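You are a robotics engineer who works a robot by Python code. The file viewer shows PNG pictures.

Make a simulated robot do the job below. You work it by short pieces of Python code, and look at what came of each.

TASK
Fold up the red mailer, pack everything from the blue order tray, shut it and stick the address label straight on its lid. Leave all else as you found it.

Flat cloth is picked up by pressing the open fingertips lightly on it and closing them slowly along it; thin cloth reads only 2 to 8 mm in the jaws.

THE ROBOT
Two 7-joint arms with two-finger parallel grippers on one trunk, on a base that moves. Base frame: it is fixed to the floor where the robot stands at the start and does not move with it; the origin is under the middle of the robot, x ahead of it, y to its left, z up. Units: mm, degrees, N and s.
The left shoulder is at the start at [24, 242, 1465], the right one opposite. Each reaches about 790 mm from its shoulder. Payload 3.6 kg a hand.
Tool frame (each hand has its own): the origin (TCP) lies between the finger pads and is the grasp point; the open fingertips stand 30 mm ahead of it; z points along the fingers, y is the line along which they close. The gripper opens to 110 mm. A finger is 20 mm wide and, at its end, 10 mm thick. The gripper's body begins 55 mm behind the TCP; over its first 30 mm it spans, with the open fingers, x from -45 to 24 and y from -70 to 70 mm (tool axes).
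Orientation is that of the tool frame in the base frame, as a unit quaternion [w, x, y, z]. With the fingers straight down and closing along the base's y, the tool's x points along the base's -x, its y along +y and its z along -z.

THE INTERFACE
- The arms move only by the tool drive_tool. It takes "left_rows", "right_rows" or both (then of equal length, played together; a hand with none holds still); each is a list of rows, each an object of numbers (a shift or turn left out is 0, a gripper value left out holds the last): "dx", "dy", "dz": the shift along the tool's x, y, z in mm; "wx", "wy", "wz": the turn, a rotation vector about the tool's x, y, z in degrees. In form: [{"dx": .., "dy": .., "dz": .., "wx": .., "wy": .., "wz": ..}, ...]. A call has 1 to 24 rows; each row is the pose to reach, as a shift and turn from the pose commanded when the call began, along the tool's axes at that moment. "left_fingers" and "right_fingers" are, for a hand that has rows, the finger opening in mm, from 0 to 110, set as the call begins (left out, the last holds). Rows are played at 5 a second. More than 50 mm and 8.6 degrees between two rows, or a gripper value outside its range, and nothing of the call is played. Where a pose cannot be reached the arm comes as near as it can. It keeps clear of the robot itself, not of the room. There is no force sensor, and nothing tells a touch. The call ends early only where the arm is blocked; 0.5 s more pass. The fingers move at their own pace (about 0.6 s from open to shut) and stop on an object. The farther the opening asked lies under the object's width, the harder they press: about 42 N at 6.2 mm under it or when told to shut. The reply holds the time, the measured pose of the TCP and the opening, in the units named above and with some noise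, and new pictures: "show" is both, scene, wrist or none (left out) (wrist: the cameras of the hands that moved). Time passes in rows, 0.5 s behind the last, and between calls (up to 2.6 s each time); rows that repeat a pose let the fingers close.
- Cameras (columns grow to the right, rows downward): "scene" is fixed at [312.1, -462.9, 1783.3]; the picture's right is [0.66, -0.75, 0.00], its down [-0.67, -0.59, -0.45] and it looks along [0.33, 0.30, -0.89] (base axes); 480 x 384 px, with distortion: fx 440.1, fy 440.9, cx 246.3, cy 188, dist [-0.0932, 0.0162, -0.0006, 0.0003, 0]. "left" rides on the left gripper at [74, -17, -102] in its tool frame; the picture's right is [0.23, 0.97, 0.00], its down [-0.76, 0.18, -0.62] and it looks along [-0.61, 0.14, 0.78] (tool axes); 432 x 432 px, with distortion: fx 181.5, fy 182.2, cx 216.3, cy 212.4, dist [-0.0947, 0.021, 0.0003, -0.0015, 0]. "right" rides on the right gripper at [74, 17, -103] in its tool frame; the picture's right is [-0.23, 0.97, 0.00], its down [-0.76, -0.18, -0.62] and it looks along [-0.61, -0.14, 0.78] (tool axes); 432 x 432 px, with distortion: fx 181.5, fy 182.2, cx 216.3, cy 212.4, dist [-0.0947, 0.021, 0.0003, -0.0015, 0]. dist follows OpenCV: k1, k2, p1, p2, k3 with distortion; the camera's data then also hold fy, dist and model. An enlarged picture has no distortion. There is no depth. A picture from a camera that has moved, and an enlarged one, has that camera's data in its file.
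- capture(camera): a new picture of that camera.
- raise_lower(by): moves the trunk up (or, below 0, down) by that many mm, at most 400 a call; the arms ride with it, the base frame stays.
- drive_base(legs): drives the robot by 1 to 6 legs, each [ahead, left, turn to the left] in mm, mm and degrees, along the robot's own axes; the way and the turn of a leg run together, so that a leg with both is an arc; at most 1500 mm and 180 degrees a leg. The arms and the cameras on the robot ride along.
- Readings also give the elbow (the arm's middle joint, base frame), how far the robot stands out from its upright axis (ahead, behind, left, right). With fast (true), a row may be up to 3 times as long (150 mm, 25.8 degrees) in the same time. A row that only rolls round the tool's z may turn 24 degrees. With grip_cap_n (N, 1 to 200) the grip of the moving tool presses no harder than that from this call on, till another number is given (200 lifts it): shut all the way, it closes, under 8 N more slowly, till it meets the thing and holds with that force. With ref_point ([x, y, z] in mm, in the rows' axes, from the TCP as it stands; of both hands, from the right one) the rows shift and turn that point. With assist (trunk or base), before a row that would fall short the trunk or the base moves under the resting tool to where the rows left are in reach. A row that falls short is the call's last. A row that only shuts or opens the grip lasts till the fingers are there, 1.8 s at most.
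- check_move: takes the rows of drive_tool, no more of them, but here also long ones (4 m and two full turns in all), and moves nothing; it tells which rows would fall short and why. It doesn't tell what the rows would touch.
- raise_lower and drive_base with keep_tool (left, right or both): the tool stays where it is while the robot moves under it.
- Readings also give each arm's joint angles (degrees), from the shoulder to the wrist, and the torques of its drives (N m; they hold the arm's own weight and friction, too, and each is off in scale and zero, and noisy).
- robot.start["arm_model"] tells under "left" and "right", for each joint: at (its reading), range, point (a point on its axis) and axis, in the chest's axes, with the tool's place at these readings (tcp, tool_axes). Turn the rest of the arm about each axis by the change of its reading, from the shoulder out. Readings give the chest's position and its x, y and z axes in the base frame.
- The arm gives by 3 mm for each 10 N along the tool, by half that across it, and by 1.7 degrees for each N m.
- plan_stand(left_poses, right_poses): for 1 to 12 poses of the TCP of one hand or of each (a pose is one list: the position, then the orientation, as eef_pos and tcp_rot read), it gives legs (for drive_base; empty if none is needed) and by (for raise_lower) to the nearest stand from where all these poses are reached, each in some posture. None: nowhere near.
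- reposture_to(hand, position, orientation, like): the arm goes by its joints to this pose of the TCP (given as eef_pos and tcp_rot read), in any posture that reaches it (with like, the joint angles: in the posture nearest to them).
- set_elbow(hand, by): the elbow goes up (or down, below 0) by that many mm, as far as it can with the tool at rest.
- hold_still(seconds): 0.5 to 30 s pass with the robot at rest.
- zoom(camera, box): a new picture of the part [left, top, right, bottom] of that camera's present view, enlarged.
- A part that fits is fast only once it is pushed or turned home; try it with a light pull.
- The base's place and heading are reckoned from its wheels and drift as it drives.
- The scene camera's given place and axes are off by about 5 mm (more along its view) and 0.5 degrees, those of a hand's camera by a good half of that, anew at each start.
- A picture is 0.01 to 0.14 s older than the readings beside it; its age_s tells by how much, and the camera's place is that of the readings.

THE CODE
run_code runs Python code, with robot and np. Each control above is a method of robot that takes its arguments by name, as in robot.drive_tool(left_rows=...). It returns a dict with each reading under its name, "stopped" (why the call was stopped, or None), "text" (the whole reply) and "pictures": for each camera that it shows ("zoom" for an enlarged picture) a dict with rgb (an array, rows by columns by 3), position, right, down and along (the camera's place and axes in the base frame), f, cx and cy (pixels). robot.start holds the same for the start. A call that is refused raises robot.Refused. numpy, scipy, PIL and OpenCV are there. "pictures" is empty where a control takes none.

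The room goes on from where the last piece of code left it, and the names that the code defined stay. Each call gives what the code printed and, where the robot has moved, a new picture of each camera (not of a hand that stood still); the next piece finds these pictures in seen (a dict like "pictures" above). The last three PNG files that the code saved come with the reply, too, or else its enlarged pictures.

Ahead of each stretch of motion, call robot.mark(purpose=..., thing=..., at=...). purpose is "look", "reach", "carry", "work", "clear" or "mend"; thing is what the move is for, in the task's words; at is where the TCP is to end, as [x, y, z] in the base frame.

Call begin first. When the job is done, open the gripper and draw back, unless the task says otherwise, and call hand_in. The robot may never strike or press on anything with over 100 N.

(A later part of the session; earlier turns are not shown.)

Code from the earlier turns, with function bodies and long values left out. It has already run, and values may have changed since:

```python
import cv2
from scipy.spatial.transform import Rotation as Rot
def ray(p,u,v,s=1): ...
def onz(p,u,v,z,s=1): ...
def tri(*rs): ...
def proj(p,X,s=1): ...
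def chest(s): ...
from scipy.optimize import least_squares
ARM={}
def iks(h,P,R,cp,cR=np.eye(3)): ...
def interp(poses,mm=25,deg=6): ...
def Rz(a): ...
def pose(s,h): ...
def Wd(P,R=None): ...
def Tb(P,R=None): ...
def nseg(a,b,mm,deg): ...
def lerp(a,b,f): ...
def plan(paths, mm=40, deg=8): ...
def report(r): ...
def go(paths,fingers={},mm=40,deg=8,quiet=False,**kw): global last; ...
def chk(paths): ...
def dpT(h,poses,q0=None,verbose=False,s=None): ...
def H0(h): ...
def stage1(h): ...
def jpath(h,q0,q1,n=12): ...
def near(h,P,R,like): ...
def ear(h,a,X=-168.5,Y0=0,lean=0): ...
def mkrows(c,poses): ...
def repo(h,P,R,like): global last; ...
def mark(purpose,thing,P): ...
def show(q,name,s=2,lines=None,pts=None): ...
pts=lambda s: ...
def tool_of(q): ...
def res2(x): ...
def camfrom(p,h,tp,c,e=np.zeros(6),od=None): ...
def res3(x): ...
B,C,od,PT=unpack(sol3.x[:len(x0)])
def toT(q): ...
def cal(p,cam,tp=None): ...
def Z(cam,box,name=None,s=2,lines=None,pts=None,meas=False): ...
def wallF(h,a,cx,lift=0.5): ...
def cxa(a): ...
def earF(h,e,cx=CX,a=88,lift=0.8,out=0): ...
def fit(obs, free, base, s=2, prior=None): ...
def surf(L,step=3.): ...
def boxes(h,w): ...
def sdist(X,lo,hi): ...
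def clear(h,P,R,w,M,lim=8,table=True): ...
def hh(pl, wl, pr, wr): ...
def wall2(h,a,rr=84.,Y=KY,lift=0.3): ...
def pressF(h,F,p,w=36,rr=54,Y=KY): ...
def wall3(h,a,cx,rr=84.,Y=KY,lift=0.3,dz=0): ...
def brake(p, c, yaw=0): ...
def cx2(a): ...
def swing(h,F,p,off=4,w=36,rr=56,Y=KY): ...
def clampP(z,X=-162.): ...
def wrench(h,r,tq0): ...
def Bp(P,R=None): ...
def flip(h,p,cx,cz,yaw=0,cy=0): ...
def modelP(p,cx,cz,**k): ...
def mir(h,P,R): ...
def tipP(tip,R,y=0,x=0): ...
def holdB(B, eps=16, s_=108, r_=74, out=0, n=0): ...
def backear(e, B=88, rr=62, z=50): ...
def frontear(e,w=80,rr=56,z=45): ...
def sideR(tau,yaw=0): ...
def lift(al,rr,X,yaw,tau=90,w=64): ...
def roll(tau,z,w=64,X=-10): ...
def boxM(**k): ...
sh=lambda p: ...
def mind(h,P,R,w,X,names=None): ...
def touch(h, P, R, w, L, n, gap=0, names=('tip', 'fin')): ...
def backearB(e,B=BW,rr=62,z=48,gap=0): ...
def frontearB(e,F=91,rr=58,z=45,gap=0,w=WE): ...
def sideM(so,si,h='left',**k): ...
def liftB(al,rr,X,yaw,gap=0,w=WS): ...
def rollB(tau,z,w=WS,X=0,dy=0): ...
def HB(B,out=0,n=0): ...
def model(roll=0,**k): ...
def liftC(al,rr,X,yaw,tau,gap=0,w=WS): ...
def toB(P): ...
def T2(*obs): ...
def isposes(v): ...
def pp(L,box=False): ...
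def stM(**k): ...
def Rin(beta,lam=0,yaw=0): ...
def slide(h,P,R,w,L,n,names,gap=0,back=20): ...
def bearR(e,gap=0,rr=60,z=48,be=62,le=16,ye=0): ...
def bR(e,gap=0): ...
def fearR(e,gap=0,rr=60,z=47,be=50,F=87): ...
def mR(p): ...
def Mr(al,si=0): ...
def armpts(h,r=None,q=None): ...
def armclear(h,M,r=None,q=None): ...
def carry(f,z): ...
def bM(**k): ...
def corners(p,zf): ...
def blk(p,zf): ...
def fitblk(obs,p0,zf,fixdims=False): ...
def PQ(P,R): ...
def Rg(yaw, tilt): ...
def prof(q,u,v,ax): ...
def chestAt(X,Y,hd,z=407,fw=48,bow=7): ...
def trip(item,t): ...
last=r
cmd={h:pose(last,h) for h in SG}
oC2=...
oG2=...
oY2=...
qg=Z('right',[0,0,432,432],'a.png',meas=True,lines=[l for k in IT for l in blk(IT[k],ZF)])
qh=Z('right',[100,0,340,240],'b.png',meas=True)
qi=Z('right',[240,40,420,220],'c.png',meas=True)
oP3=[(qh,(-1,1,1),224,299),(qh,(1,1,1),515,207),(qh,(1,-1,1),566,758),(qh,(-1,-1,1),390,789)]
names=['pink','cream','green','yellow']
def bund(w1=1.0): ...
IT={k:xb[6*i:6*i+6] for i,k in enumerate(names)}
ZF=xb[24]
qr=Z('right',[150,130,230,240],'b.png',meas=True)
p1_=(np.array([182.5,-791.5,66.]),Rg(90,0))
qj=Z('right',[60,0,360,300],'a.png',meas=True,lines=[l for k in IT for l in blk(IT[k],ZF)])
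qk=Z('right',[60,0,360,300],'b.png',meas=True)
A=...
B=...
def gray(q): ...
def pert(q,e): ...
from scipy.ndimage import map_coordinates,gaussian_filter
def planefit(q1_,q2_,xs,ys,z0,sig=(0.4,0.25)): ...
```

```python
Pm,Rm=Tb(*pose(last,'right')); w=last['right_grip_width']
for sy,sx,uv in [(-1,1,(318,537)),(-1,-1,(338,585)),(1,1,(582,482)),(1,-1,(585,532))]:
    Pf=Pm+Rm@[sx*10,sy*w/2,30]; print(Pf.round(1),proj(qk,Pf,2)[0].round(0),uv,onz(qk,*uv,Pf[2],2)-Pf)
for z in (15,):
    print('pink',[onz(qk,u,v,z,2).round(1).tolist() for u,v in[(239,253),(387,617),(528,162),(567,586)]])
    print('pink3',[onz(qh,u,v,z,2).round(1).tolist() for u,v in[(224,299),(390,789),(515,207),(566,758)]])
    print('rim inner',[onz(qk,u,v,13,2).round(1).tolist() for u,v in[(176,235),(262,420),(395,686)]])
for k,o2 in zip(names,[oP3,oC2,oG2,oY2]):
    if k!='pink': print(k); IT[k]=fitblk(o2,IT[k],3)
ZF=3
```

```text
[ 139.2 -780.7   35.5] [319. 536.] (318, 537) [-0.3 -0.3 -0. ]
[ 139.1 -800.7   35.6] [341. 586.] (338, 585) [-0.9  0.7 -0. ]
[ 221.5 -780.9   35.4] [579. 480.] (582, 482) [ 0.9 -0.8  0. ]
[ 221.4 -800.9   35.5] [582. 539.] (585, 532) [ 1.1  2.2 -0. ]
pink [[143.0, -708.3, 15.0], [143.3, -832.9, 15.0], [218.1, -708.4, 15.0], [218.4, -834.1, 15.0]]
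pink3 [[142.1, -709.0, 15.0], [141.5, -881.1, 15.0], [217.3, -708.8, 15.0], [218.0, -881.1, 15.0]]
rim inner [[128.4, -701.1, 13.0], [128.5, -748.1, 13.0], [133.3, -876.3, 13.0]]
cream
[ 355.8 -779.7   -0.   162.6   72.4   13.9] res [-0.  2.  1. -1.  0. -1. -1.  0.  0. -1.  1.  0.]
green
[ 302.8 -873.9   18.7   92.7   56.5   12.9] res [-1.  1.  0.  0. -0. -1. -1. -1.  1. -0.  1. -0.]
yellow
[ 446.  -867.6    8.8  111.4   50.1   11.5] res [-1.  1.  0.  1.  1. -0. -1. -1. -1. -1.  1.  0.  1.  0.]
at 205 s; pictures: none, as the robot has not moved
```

```python
g=(np.array([183.8,-794.5,36.8]),Rg(90,0))
mark('reach','blue order tray: pink envelope pack',g[0])
r=go({'right':[(g[0]+[0,0,14],g[1]),g]},mm=25)
qk=Z('right',[60,0,360,300],'a.png',meas=True)
```

```text
rows 2 t 207.2
left [-113.2   -9.4  188.8] err [-0.7 -0.6 -0.3] 0.0deg grip 33.6 q [-37.  63.  26. 124. 128. -89. 128.] tq [3.9 5.8 4.7 2.2 0.3 0.2 0. ]
right [ 183.5 -794.3   36.2] err [-0.3  0.2 -0.6] 0.3deg grip 82.2 q [  79.   68. -120.   81. -102.   52.  -78.] tq [ 9.3  4.1  2.7 -1.6  0.1 -0.2 -0.1]
at 207 s; pictures: scene, right, a.png
```

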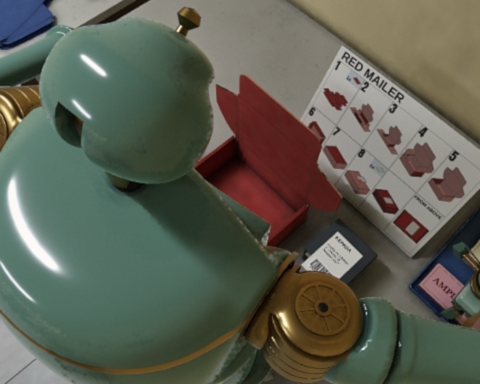

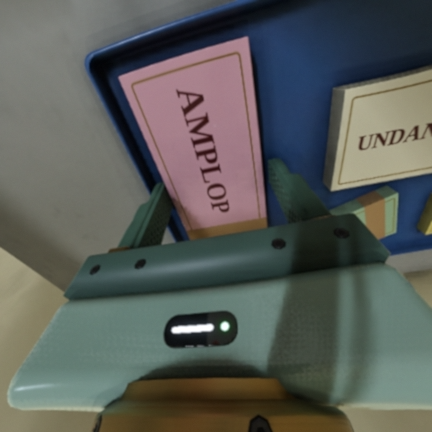

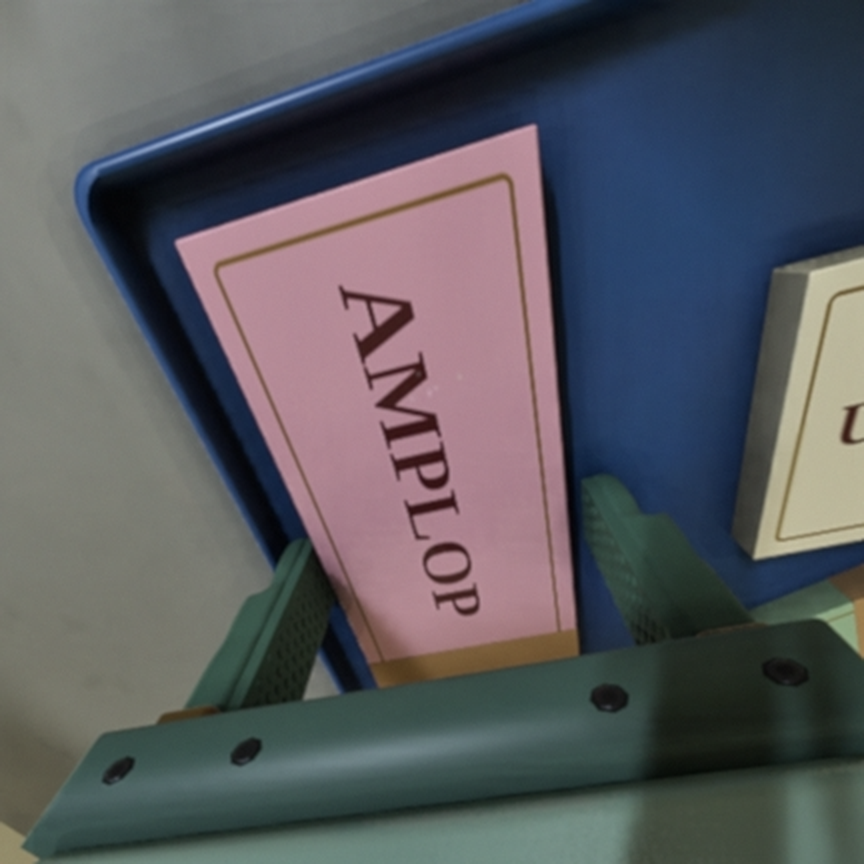

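```python
mark('work','pink envelope pack: grip',g[0])
r=go({'right':[g]},fingers={'right':0},grip_cap_n=25)
qk=Z('right',[60,0,360,300],'a.png',meas=True)
print([onz(qk,u,v,15,2).round(1).tolist() for u,v in[(176,242),(537,125)]])
R90=Rg(90,0)
cp_=[(g[0]+[0,0,35],R90),tipP([160,-775,90],R90),tipP([70,-700,108],R90),tipP([-5,-625,110],R90),tipP([-20,-540,108],R90),tipP([-20,-400,104],R90),tipP([-18,-286,100],R90)]
def itemM(P,R,L,W,H,dz=-3.5,dx=0,tilt=0):
    Ri=R@Rg(90,tilt).T; c=P+R@[0,0,30]+Ri@[0,dx,dz]
    return np.array([c+Ri@[i*W/2,j*L/2,k*H] for i in np.linspace(-1,1,7) for j in np.linspace(-1,1,15) for k in(0,1)])
from scipy.spatial import cKDTree
def obst():
    M=bM(); X=[surf(M[k],3) for k in M if not k.startswith('slot') and k!='floor']
    X.append(np.array([[x,y,80] for x in np.linspace(-41,105,30) for y in np.linspace(-597,-479,25)]))
    X.append(np.array([[185+0.45*z,y,z] for z in np.linspace(0,260,40) for y in np.linspace(-656,-232,80)]))
    return np.concatenate(X)
OB=obst(); OT_=cKDTree(OB)
def pathclear(path,w,item,lim=15):
    for P,R in interp(path):
        d,i=OT_.query(itemM(P,R,*item)) if item else (np.array([99]),[0])
        X=(OB-P)@R; hb=min((sdist(X,lo,hi).min(),n) for n,(lo,hi) in boxes('right',w).items())
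        if d.min()<lim or hb[0]<lim: print(P.round(0),'item %.0f'%d.min(),OB[i[d.argmin()]].round(0),'hand %.0f'%hb[0],hb[1])
pathclear([g]+cp_+[tipP([-18,-286,7],R90)],75,(172,75,12))
chk({'right':cp_+[tipP([-18,-286,7],R90)]})
```

```text
rows 1 t 207.7
left [-113.6   -9.3  188.9] err [-1.1 -0.5 -0.2] 0.1deg grip 33.6 q [-37.  63.  26. 124. 128. -89. 128.] tq [4.  5.8 4.7 2.4 0.3 0.2 0. ]
right [ 183.7 -794.4   36.7] err [-0.1  0.1 -0.1] 0.3deg grip 74.5 q [  79.   68. -120.   81. -102.   52.  -78.] tq [ 8.6  3.6  2.2 -1.7 -0.1 -0.1 -0.1]
[[144.2, -709.0, 15.0], [219.6, -709.1, 15.0]]
[ -20. -400.  134.] item 15 [   5. -414.   86.] hand 18 tip+
[ -20. -377.  133.] item 14 [ -32. -414.   86.] hand 24 body
[ -19. -354.  132.] item 13 [ -44. -414.   86.] hand 23 body
[ -19. -332.  132.] item 13 [  19. -408.   86.] hand 23 body
every row is in reach
at 208 s; pictures: scene, right, a.png
```

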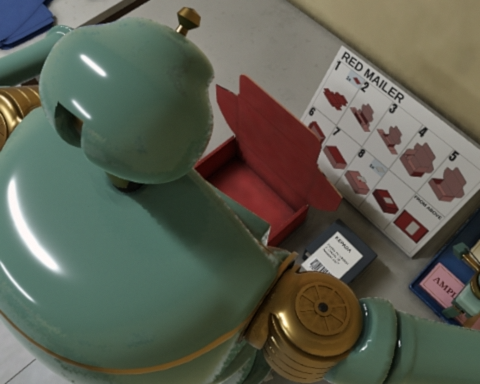

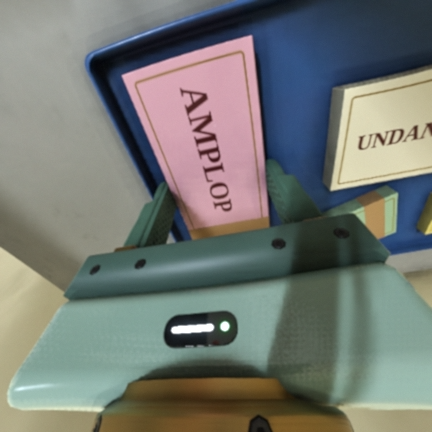

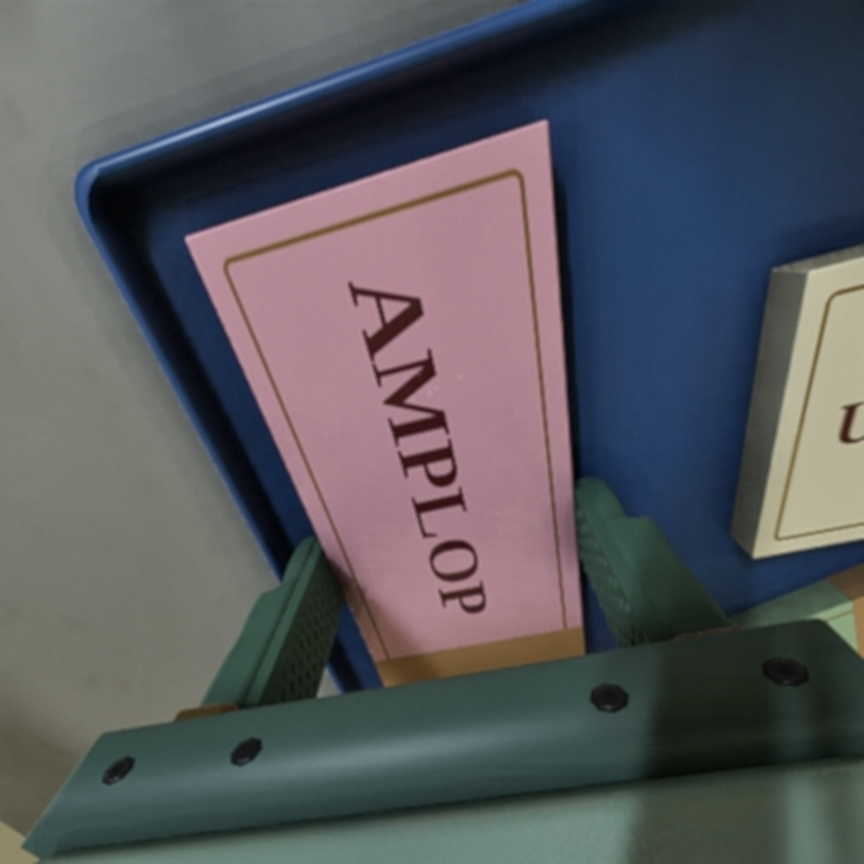

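```python
cp_=[(g[0]+[0,0,35],R90),tipP([160,-775,90],R90),tipP([70,-700,110],R90),tipP([-5,-625,112],R90),tipP([-20,-540,112],R90),tipP([-20,-400,108],R90),tipP([-18,-286,102],R90)]
mark('carry','pink envelope pack into the red mailer',cp_[-1][0])
r=go({'right':cp_},mm=45)
print(armpts('right'),r['stands out'])
M=bM()
qk=Z('right',[0,0,432,432],'a.png',meas=True,lines=[M[k] for k in ('floor','front','back','inL','inR')])
ql=Z('left',[0,0,300,200],'b.png',meas=True,lines=[M[k] for k in ('floor','front','back','outL','inR')])
```

```text
rows 18 t 211.9
left [-113.2   -9.7  189. ] err [-0.7 -0.9 -0.1] 0.1deg grip 33.6 q [-37.  63.  26. 124. 128. -89. 128.] tq [3.9 5.4 4.6 2.3 0.3 0.2 0. ]
right [ -19.5 -285.   131.2] err [-1.5  1.  -0.8] 0.3deg grip 74.4 q [  77.    4. -105.  106. -141.   96.   -1.] tq [11.1 -1.6  3.6  0.6 -0.1 -0.2 -0.1]
[array([-200. , -613.3,  484.6]), array([  88.5, -546.1,  382.7]), array([ -20.8, -285. ,  322.2]), array([ -20.5, -284.9,  132.2])] [416.0, 320.0, 598.0, 305.0]
at 212 s; pictures: scene, right, a.png, b.png
```

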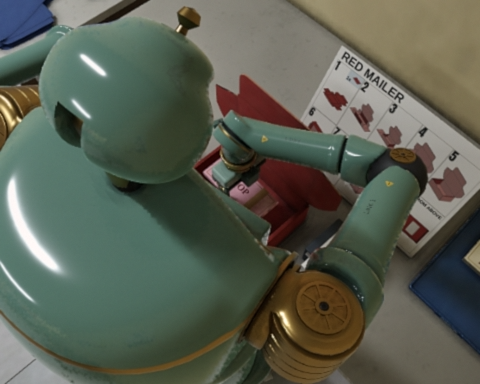

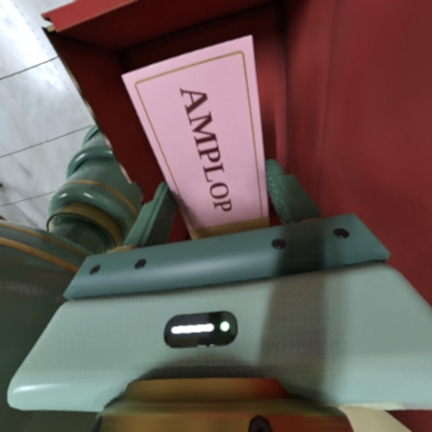

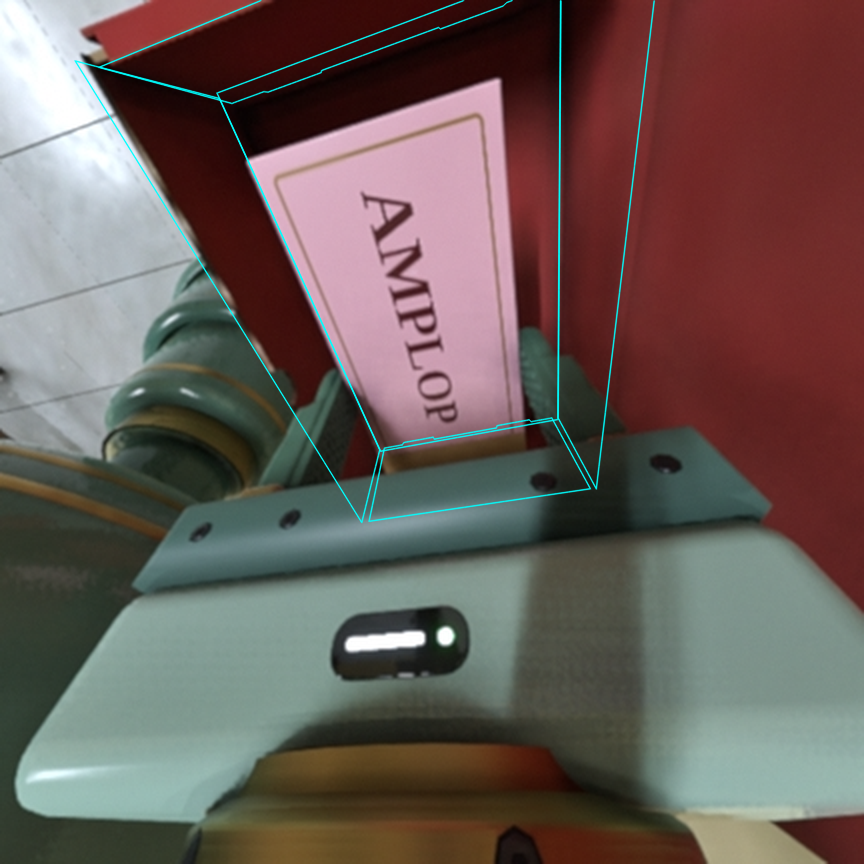

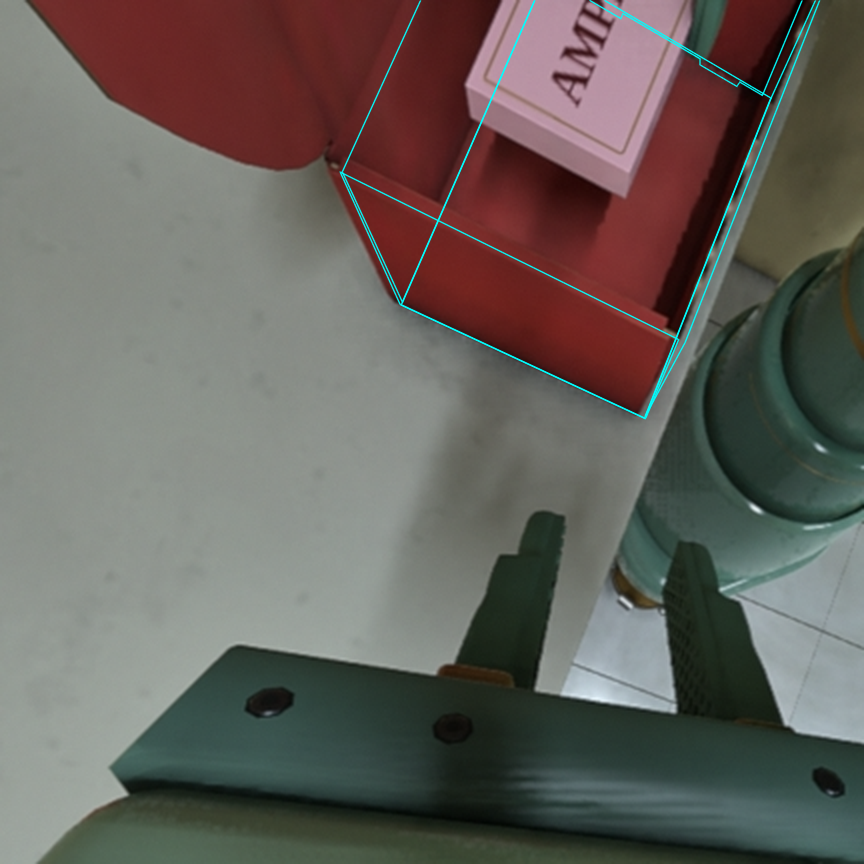

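```python
BX=-15; M=bM(); OB=obst(); OT_=cKDTree(OB)
q0=np.array(last['right_joint angles']); cp,cR=chest(last)
print(armclear('right',M))
for P,R in [Tb(*cmd['right']),tipP([-18,-286,7],R90),tipP([-18,-286,22],Rg(90,25))]:
    Q,E=iks('right',*Wd(P,R),cp,cR); m=(Q[:,5]>0)&(Q[:,4]<0)&(Q[:,2]<0); Q=Q[m]; print(P,'nearest',Q[np.linalg.norm(Q-q0,axis=1).argmin()].round(0))
    for q in Q[np.argsort(Q[:,0])][::2]:
        a=armclear('right',M,q=q)
        if a[1][2]>250: print('   ',q.round(0),a[1],a[-1])
qs=Z('scene',[200,70,440,262],'a.png',lines=[np.array(armpts('right'))])
```

```text
(array([-200., -613.,  485.]), array([  89., -546.,  383.]), array([ -21., -285.,  322.]), 'axis dist upper/fore', np.float64(165.0), np.float64(61.0))
[ -18. -286.  132.] nearest [  77.    4. -105.  106. -141.   96.   -1.]
    [  62.    7.  -90.  106. -162.  116.  -19.] [  58. -565.  314.] 67.0
    [  68.    6.  -96.  106. -153.  108.  -11.] [  73. -560.  340.] 62.0
    [  74.    5. -102.  106. -145.  100.   -4.] [  84. -553.  368.] 59.0
    [  80.    4. -107.  106. -137.   92.    1.] [  92. -543.  396.] 62.0
    [  86.    2. -113.  106. -130.   84.    7.] [  96. -531.  424.] 66.0
    [  91.   -1. -118.  106. -123.   76.   11.] [  97. -518.  452.] 73.0
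    [  97.   -4. -123.  106. -117.   68.   15.] [  93. -503.  479.] 79.0
    [ 102.   -8. -127.  106. -110.   60.   19.] [  86. -486.  504.] 85.0
    [ 107.  -12. -132.  106. -103.   52.   21.] [  75. -469.  527.] 90.0
    [ 111.  -16. -136.  106.  -96.   44.   23.] [  60. -450.  547.] 93.0
    [ 116.  -21. -140.  106.  -88.   37.   24.] [  43. -432.  565.] 96.0
[ -18. -286.   37.] nearest [  67.    3. -110.   93. -146.   86.   -3.]
    [  56.    6.  -98.   93. -160.   99.  -15.] [  35. -565.  283.] 72.0
    [  61.    4. -104.   93. -153.   93.   -9.] [  50. -556.  305.] 66.0
    [  67.    3. -110.   93. -146.   86.   -3.] [  62. -545.  327.] 60.0
    [  72.    1. -116.   93. -139.   80.    3.] [  71. -532.  350.] 54.0
    [  77.   -2. -122.   93. -133.   73.    8.] [  77. -518.  373.] 49.0
    [  81.   -5. -127.   93. -127.   66.   13.] [  78. -501.  395.] 47.0
    [  86.   -9. -132.   93. -121.   59.   17.] [  77. -484.  416.] 48.0
    [  90.  -13. -137.   93. -114.   52.   21.] [  72. -465.  436.] 53.0
    [  93.  -17. -142.   93. -108.   45.   24.] [  63. -446.  454.] 61.0
    [  97.  -22. -147.   93. -102.   38.   27.] [  52. -427.  470.] 69.0
[ -18.  -298.7   49.2] nearest [  60.   21. -106.  109. -159.   63.    7.]
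    [  46.   23.  -91.  109. -164.   73.   -9.] [  12. -664.  260.] 86.0
    [  53.   22.  -98.  109. -161.   68.   -1.] [  34. -657.  281.] 81.0
    [  60.   21. -106.  109. -159.   63.    7.] [  54. -647.  304.] 77.0
    [  66.   19. -113.  109. -157.   58.   15.] [  70. -634.  327.] 74.0
    [  72.   16. -119.  109. -156.   53.   24.] [  83. -617.  351.] 73.0
    [  77.   13. -126.  109. -156.   48.   33.] [  93. -598.  374.] 73.0
    [  82.    9. -132.  109. -157.   44.   43.] [  99. -577.  397.] 73.0
    [  87.    4. -137.  109. -159.   39.   54.] [ 101. -554.  419.] 70.0
    [  91.   -0. -142.  109. -163.   36.   66.] [  99. -530.  439.] 66.0
at 212 s; pictures: a.png
```

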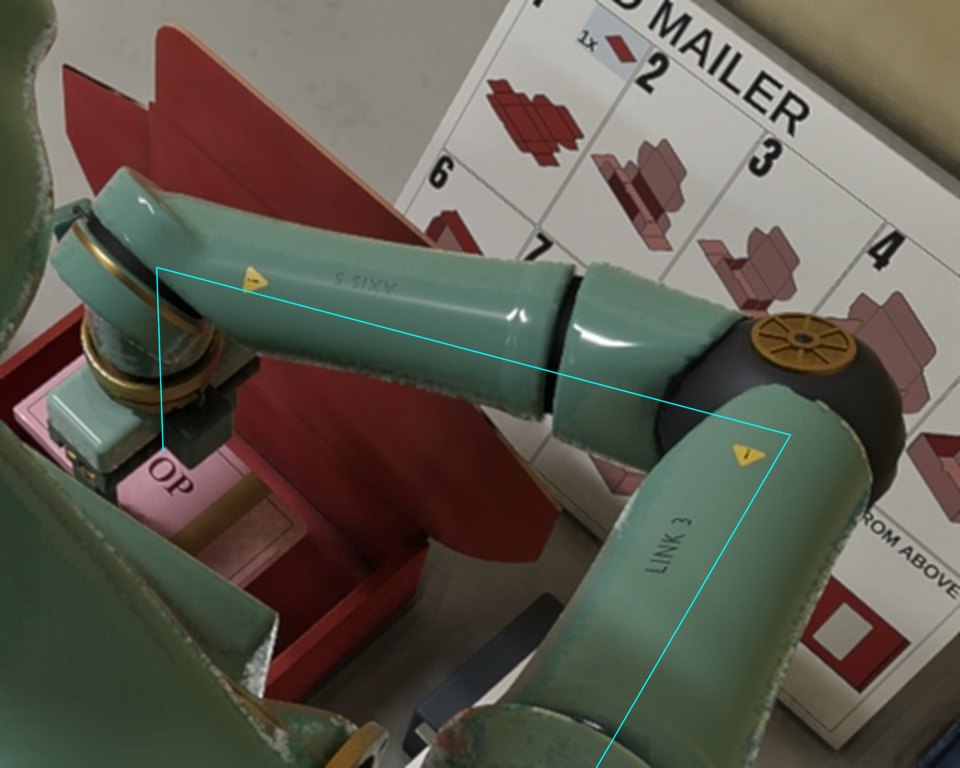

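```python
pl_=tipP([-24,-286,6.8],R90)
mark('carry','pink envelope pack into the red mailer',pl_[0])
r=go({'right':[tipP([-23,-286,60],R90),tipP([-24,-286,20],R90),pl_]},mm=40)
print(armclear('right',M))
qk=Z('right',[0,0,432,432],'a.png',meas=True,lines=[M[k] for k in ('floor','front','back','inL','inR')])
qs=Z('scene',[200,70,440,262],'b.png',lines=[M[k] for k in ('lid','tuck','wingR','wingL')])
```

```text
rows 5 t 213.3
left [-113.4   -9.3  188.8] err [-0.9 -0.5 -0.3] 0.0deg grip 33.6 q [-37.  63.  26. 124. 128. -89. 128.] tq [4.3 5.8 4.5 2.3 0.3 0.2 0. ]
right [ -24.8 -286.4   36. ] err [-0.8 -0.4 -0.8] 0.2deg grip 74.4 q [  67.    2. -111.   94. -146.   86.   -1.] tq [10.8 -3.5  3.2  0.9  0.   0.  -0.1]
(array([-200., -612.,  485.]), array([  62., -541.,  328.]), array([ -26., -285.,  226.]), 'axis dist upper/fore', np.float64(130.0), np.float64(62.0))
at 213 s; pictures: scene, right, a.png, b.png
```

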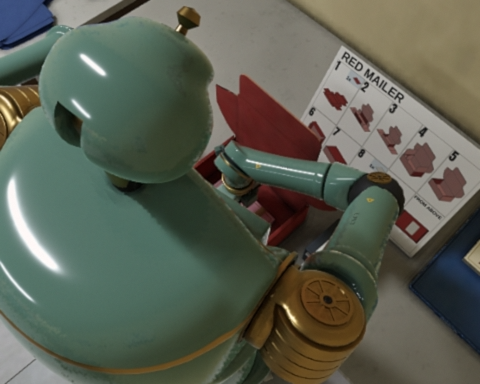

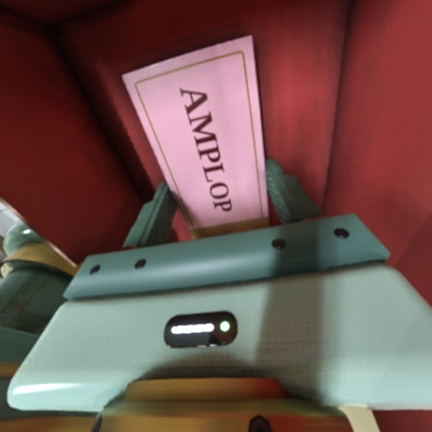

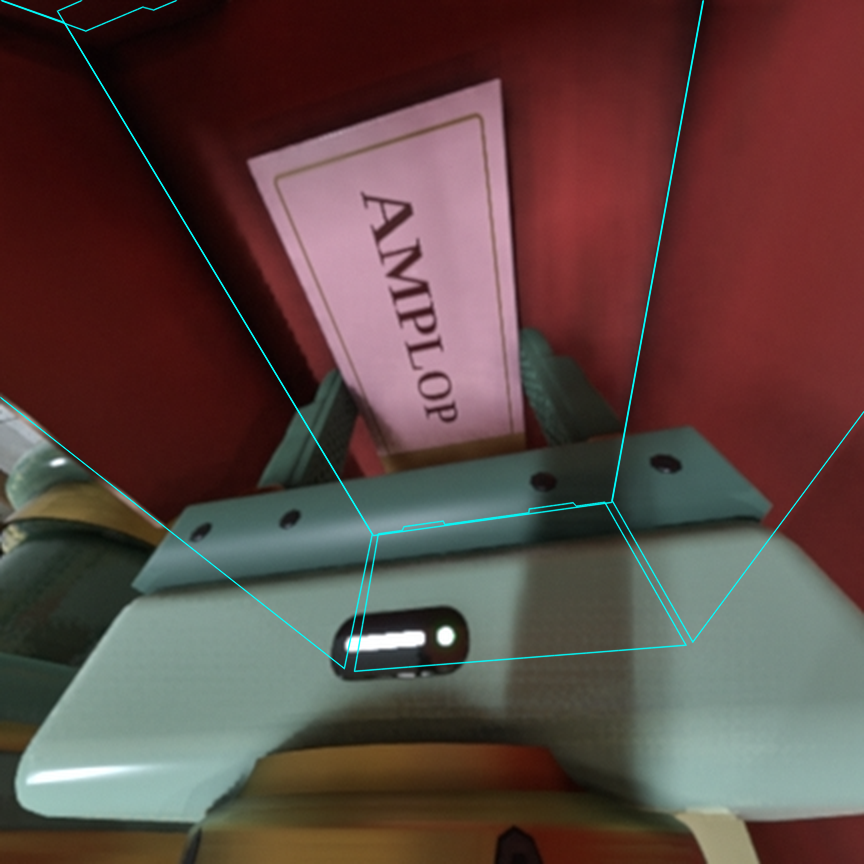

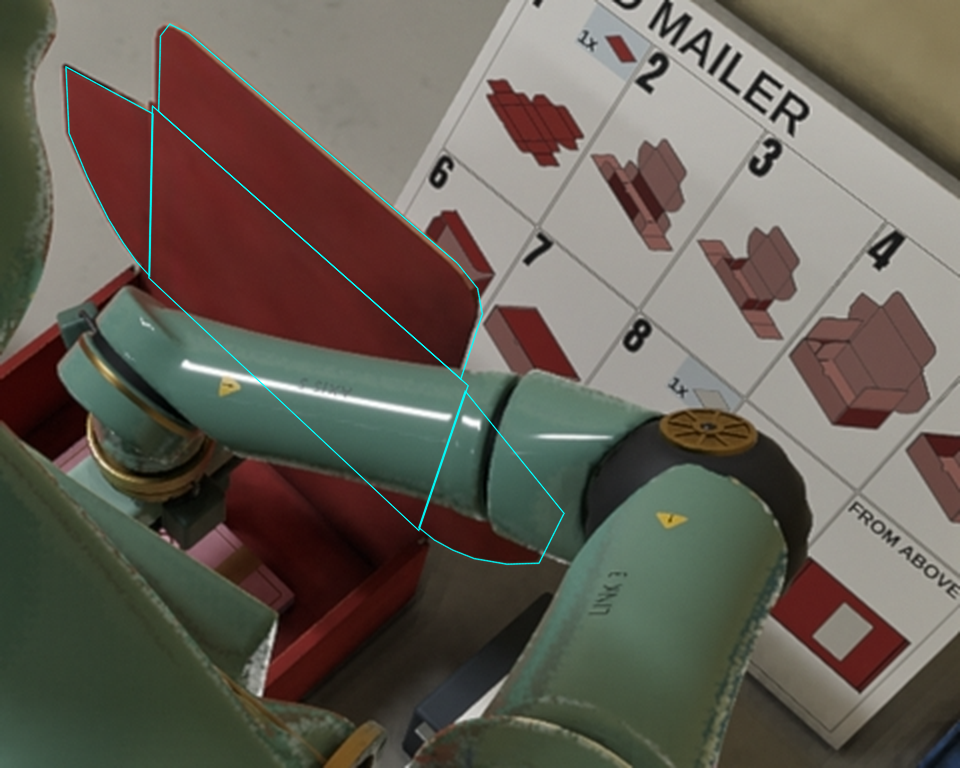

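```python
def trip2(k,t,zb,off=0,Xp=-24):
    x,y,yaw,L,W,H=IT[k]; zt=2.6+10*np.sin(np.radians(t)); Rk=Rg(yaw,t); u=Rz(yaw)@[1,0,0]; Rp_=Rg(90,t)
    G=tipP(np.array([x,y,ZF+zt])+u*off,Rk); pre=(G[0]+[0,0,45]-u*10,Rk); up=(G[0]+[0,0,80]-u*45,Rk)
    f=lambda a: Rg(yaw+(90-yaw)*a,t)
    mids=[tipP([175,-775,112],f(0.3)),tipP([65,-700,115],f(0.65)),tipP([-8,-610,116],f(0.92)),tipP([-22,-520,116],Rp_),tipP([Xp,-400,112],Rp_)]
    ov=tipP([Xp,-286+off,106],Rp_); pl=tipP([Xp,-286+off,zb+zt+0.6],Rp_)
    return dict(G=G,pre=pre,up=up,mids=mids,ov=ov,pl=pl,item=(L,W,H,-zt,-off,t))
tc=trip2('cream',20,14.4,off=3)
outp=[tipP([-24,-286,50],R90),tipP([-24,-290,104],R90),tipP([-24,-400,110],Rg(90,10))]+tc['mids'][3::-1]+[tc['up'],tc['pre']]
print('out'); pathclear([pl_]+outp+[tc['G']],88,None)
print('back'); back_=[tc['pre'],tc['up']]+tc['mids']+[tc['ov']]; pathclear([tc['G']]+back_+[tc['pl']],72,tc['item'])
chk({'right':outp+[tc['G']]+back_+[tc['pl']]})
```

```text
out
[ -24. -286.   37.] item 99 [ -99. -412.    1.] hand 14 car-
back
every row is in reach
at 213 s; pictures: scene
```

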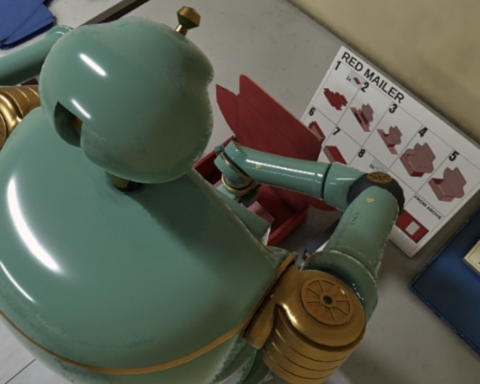

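```python
def track(h,path,M,q0=None,every=0):
    cp,cR=chest(last); q=np.array(q0 if q0 is not None else last[h+'_joint angles']); best=(999,); ey=(0,); mg=(999,); A=ARM[h]
    for n,(P,R) in enumerate(interp(path)):
        Q,E=iks(h,*Wd(P,R),cp,cR)
        if len(Q)==0: print('noIK',P); return
        q2=Q[np.linalg.norm(Q-q,axis=1).argmin()]
        if np.abs(q2-q).max()>25: print('jump',P.round(0),q.round(0),q2.round(0))
        q=q2; a=armclear(h,M,q=q); m=np.minimum(q-A['lo'],A['hi']-q)
        if a[-1]<best[0]: best=(a[-1],P.round(0),a[1])
        if a[1][1]<ey[0]: ey=(a[1][1],P.round(0))
        if m.min()<mg[0]: mg=(m.min().round(0),m.argmin()+1,P.round(0))
        if every and n%every==0: print(P.round(0),q.round(0),a[1],a[-1])
    print('forearm-lid',best,'elbow minY',ey,'margin',mg,'end',q.round(0)); return q
qq=track('right',[pl_]+outp+[tc['G']],M); qq=track('right',[tc['G']]+back_+[tc['pl']],M,qq)
```

```text
noIK [ -22.  -530.3  144.2]
jump [ 349. -780.   37.] [  67.    2. -111.   94. -146.   86.   -1.] [  57.   48.  -75.   44. -114.   50.   -4.]
jump [ 189. -780.  136.] [  53.   83.  -77.   99. -119.   51.    2.] [  27.   87.  -52.  104. -118.   50.   -2.]
jump [ 148. -768.  141.] [  46.   91.  -74.  108. -115.   45.   -5.] [  73.   93. -101.  111. -115.   45.   -9.]
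jump [  -9. -620.  144.] [  85.   94. -123.  139. -132.   51.  -29.] [  -9.   92.  -32.  141. -135.   49.  -26.]
noIK [ -18.8 -552.7  144.2]
at 213 s; pictures: none, as the robot has not moved
```

```python
def trip2(k,t,zb,off=0,Xp=-24):
    x,y,yaw,L,W,H=IT[k]; zt=2.6+10*np.sin(np.radians(t)); Rk=Rg(yaw,t); u=Rz(yaw)@[1,0,0]; Rp_=Rg(90,t)
    G=tipP(np.array([x,y,ZF+zt])+u*off,Rk); pre=(G[0]+[0,0,45]-u*10,Rk); up=(G[0]+[0,0,80]-u*45,Rk)
    f=lambda a: Rg(yaw+(90-yaw)*a,t); zz=103+zt
    mids=[tipP([190,-765,zz],f(0.3)),tipP([90,-690,zz],f(0.65)),tipP([10,-600,zz],f(0.92)),tipP([-14,-520,zz],Rp_),tipP([-17,-400,zz],Rp_)]
    ov=tipP([Xp+3,-286+off,zz-3],Rp_); pl=tipP([Xp,-286+off,zb+zt+0.6],Rp_)
    return dict(G=G,pre=pre,up=up,mids=mids,ov=ov,pl=pl,item=(L,W,H,-zt,-off,t))
tc=trip2('cream',22,14.4,off=3)
outp=[tipP([-24,-286,50],R90),tipP([-22,-292,102],Rg(90,4))]+tc['mids'][::-1]+[tc['up'],tc['pre']]
print('out'); pathclear([pl_]+outp+[tc['G']],88,None,12)
print('back'); back_=[tc['pre'],tc['up']]+tc['mids']+[tc['ov']]; pathclear([tc['G']]+back_+[tc['pl']],72,tc['item'],12)
qq=track('right',[pl_]+outp+[tc['G']],M); qq=track('right',[tc['G']]+back_+[tc['pl']],M,qq)
chk({'right':outp+[tc['G']]+back_+[tc['pl']]})
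```

```text
out
back
jump [  24. -629.  137.] [ 100.   87. -140.  138. -132.   47.  -27.] [ -36.   89.   -2.  135. -129.   48.  -30.]
forearm-lid (np.float64(57.0), array([ -24., -286.,   80.]), array([  77., -543.,  355.])) elbow minY (np.float64(-918.0), array([  54., -664.,  137.])) margin (np.float64(2.0), np.int64(4), array([ -14., -531.,  137.])) end [  40.   39.  -25.   47. -151.   65.  -17.]
forearm-lid (np.float64(86.0), array([ -24., -294.,   49.]), array([  24., -648.,  268.])) elbow minY (np.float64(-911.0), array([ 132., -735.,  137.])) margin (np.float64(0.0), np.int64(5), array([ -22., -294.,   92.])) end [  50.   20.  -94.  108. -164.   76.   -6.]
every row is in reach
at 213 s; pictures: scene
```

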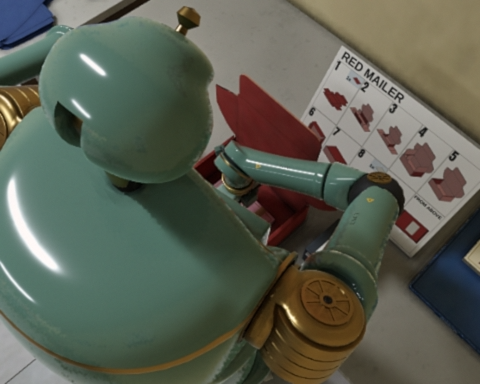

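```python
mark('clear','pink envelope pack',outp[1][0])
r=go({'right':[pl_]},fingers={'right':88},quiet=True); print(r['right_grip_width']); assert r['right_grip_width']>82
r=go({'right':outp[:2]},mm=48,quiet=True)
qk=Z('right',[0,0,432,432],'b.png',meas=True)
mark('reach','blue order tray: cream invitation pack',tc['pre'][0])
r=go({'right':outp[2:]},mm=48,deg=8.4)
print(armpts('right'))
qk=Z('right',[60,0,360,300],'a.png',meas=True,lines=[l for k in IT if k!='pink' for l in blk(IT[k],ZF)])
```

```text
88.5
rows 21 t 219.6
left [-113.1   -9.4  188.9] err [-0.6 -0.6 -0.2] 0.0deg grip 33.6 q [-37.  63.  26. 124. 128. -88. 128.] tq [ 4.5  6.   4.3  2.3  0.4  0.2 -0. ]
right [ 337.9 -780.2   82.7] err [ 0.4 -0.4  0.5] 0.3deg grip 88.5 q [  74.   58. -103.   63. -107.   43.   13.] tq [12.4  5.3  2.6 -1.7 -0.2 -0.5 -0.1]
[array([-199.4, -611.9,  484.7]), array([  22.3, -820.6,  410.8]), array([ 264.8, -779.2,  258.2]), array([ 336.2, -778.5,   82.1])]
at 220 s; pictures: scene, right, b.png, a.png
```

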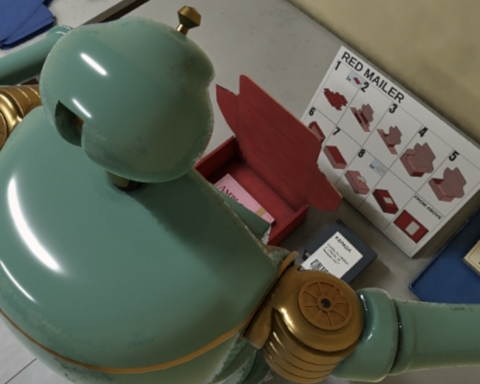

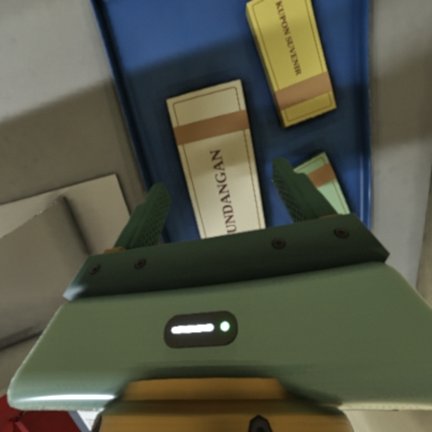

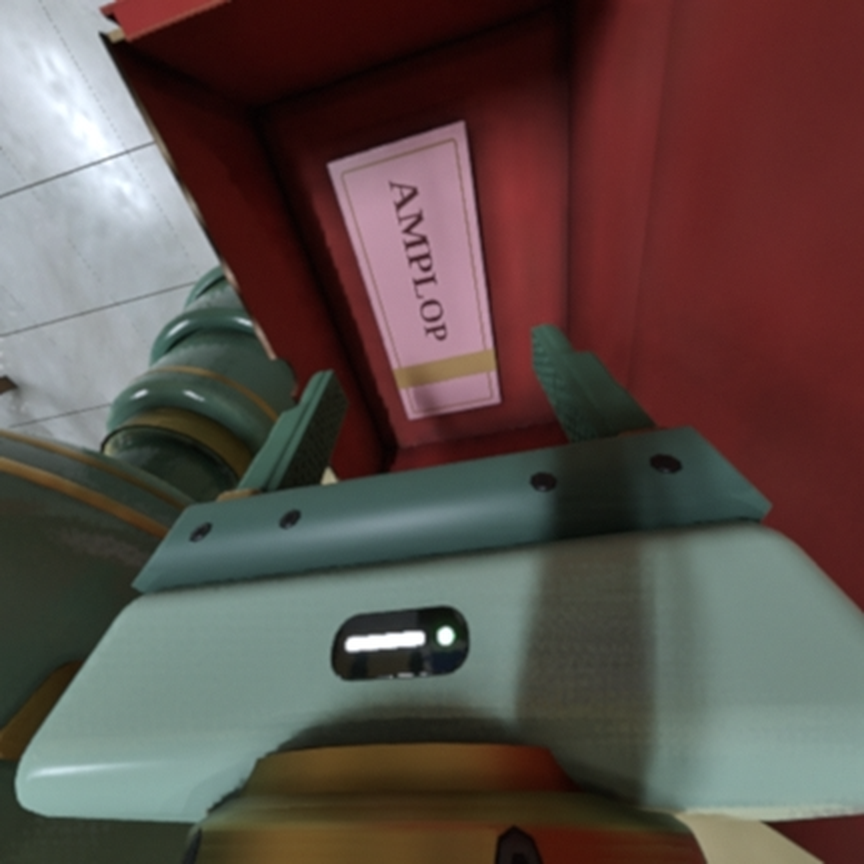

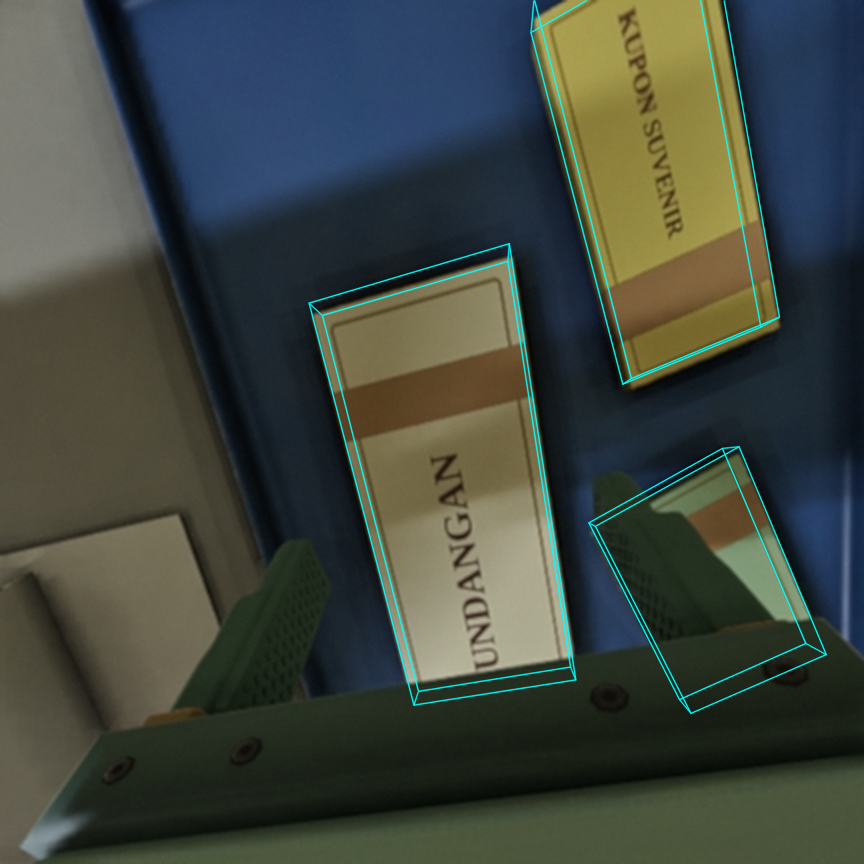

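```python
print([onz(qk,u,v,17,2).round(1).tolist() for u,v in[(311,316),(513,258),(410,683),(573,654)]],[onz(qk,u,v,14.5,2).round(1).tolist() for u,v in[(627,390),(780,325),(532,22)]],onz(qk,741,452,16,2))
qy=qk
mark('reach','blue order tray: cream invitation pack',tc['G'][0])
r=go({'right':[(tc['G'][0]+[-1,0,16],tc['G'][1]),tc['G']]},fingers={'right':83},mm=30)
assert abs(Tb(*pose(r,'right'))[0][2]-tc['G'][0][2])<2.5
mark('work','cream invitation pack: grip',tc['G'][0])
r=go({'right':[tc['G']]},fingers={'right':0})
qk=Z('right',[60,0,360,300],'a.png',meas=True)
```

```text
[[432.9, -743.2, 17.0], [432.6, -816.6, 17.0], [285.3, -744.5, 17.0], [286.3, -816.6, 17.0]] [[383.5, -849.6, 14.5], [392.2, -901.2, 14.5], [492.0, -832.9, 14.5]] [ 353.6 -886.5   16. ]
rows 3 t 220.6
left [-113.2   -9.4  188.9] err [-0.7 -0.6 -0.2] 0.0deg grip 33.6 q [-37.  63.  26. 124. 128. -88. 128.] tq [ 4.5  5.8  4.5  2.2  0.4  0.2 -0. ]
right [ 345.1 -780.2   38. ] err [-2.5 -0.5  0.8] 0.3deg grip 83.6 q [ 67.  50. -99.  49. -99.  38.   4.] tq [12.4  6.4  1.9 -1.8 -0.2 -0.5 -0. ]
rows 1 t 221.3
left [-113.3   -9.4  188.9] err [-0.8 -0.6 -0.2] 0.0deg grip 33.6 q [-37.  63.  26. 124. 128. -88. 128.] tq [4.  5.8 4.6 2.4 0.3 0.2 0. ]
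right [ 345.6 -780.1   38.1] err [-2.  -0.4  0.9] 0.4deg grip 71.7 q [  67.   50. -100.   48.  -99.   39.    4.] tq [13.   5.8  2.2 -1.9 -0.1 -0.5 -0. ]
at 221 s; pictures: scene, right, a.png
```

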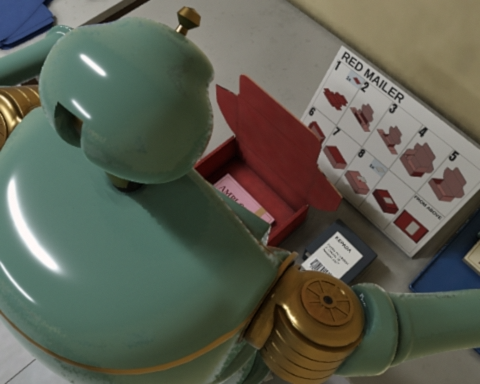

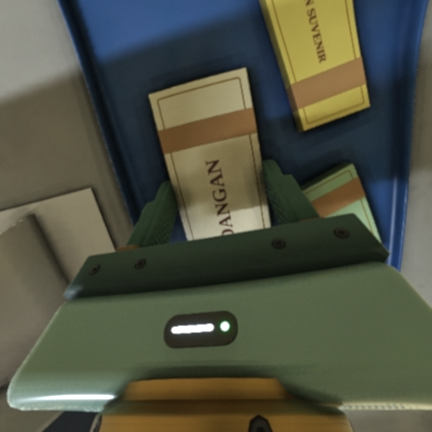

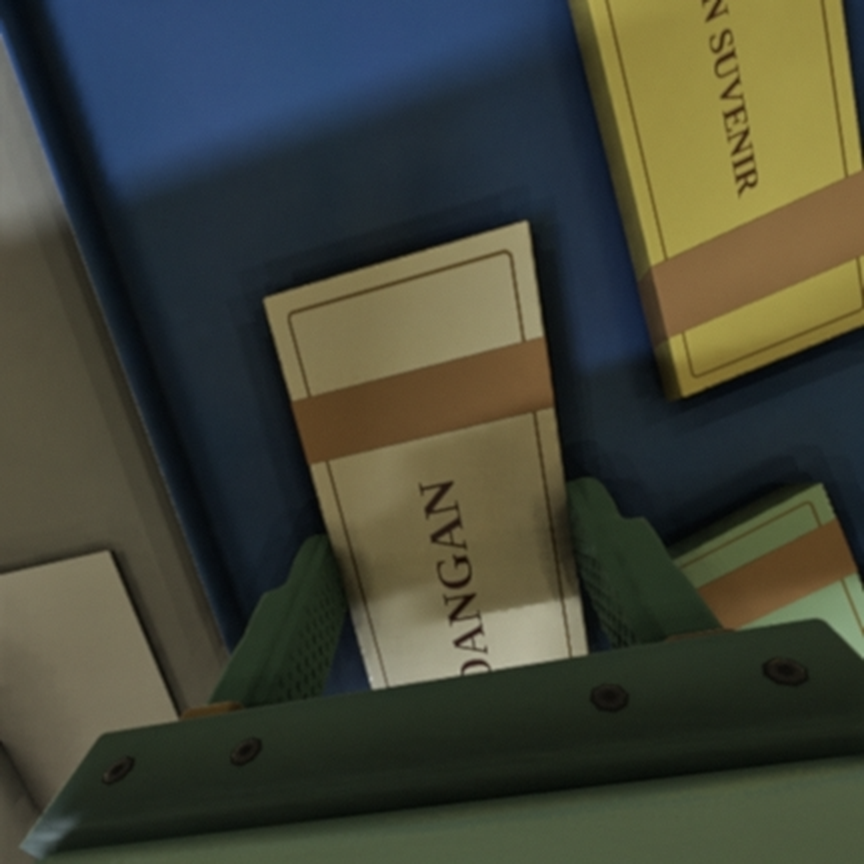

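```python
mark('carry','cream invitation pack into the red mailer',tc['pl'][0])
r=go({'right':back_},mm=48,deg=8.4)
print(armclear('right',M))
qk=Z('right',[60,0,360,300],'a.png',meas=True)
qs=Z('scene',[190,110,340,230],'b.png',lines=[M[k] for k in ('lid','tuck','wingR','wingL')])
```

```text
rows 22 t 226.3
left [-113.3   -9.6  189. ] err [-0.8 -0.8 -0.1] 0.1deg grip 33.6 q [-37.  63.  25. 124. 127. -88. 128.] tq [4.2 5.4 4.6 2.3 0.3 0.2 0. ]
right [ -21.9 -293.9  134.4] err [-0.9  0.4  0.2] 0.2deg grip 71.6 q [  70.   19. -102.  120. -154.   78.    8.] tq [10.3 -1.   3.5  1.6 -0.3 -0.6 -0.1]
(array([-200., -614.,  485.]), array([  82., -632.,  350.]), array([ -24., -365.,  310.]), 'axis dist upper/fore', np.float64(204.0), np.float64(86.0))
at 226 s; pictures: scene, right, a.png, b.png
```

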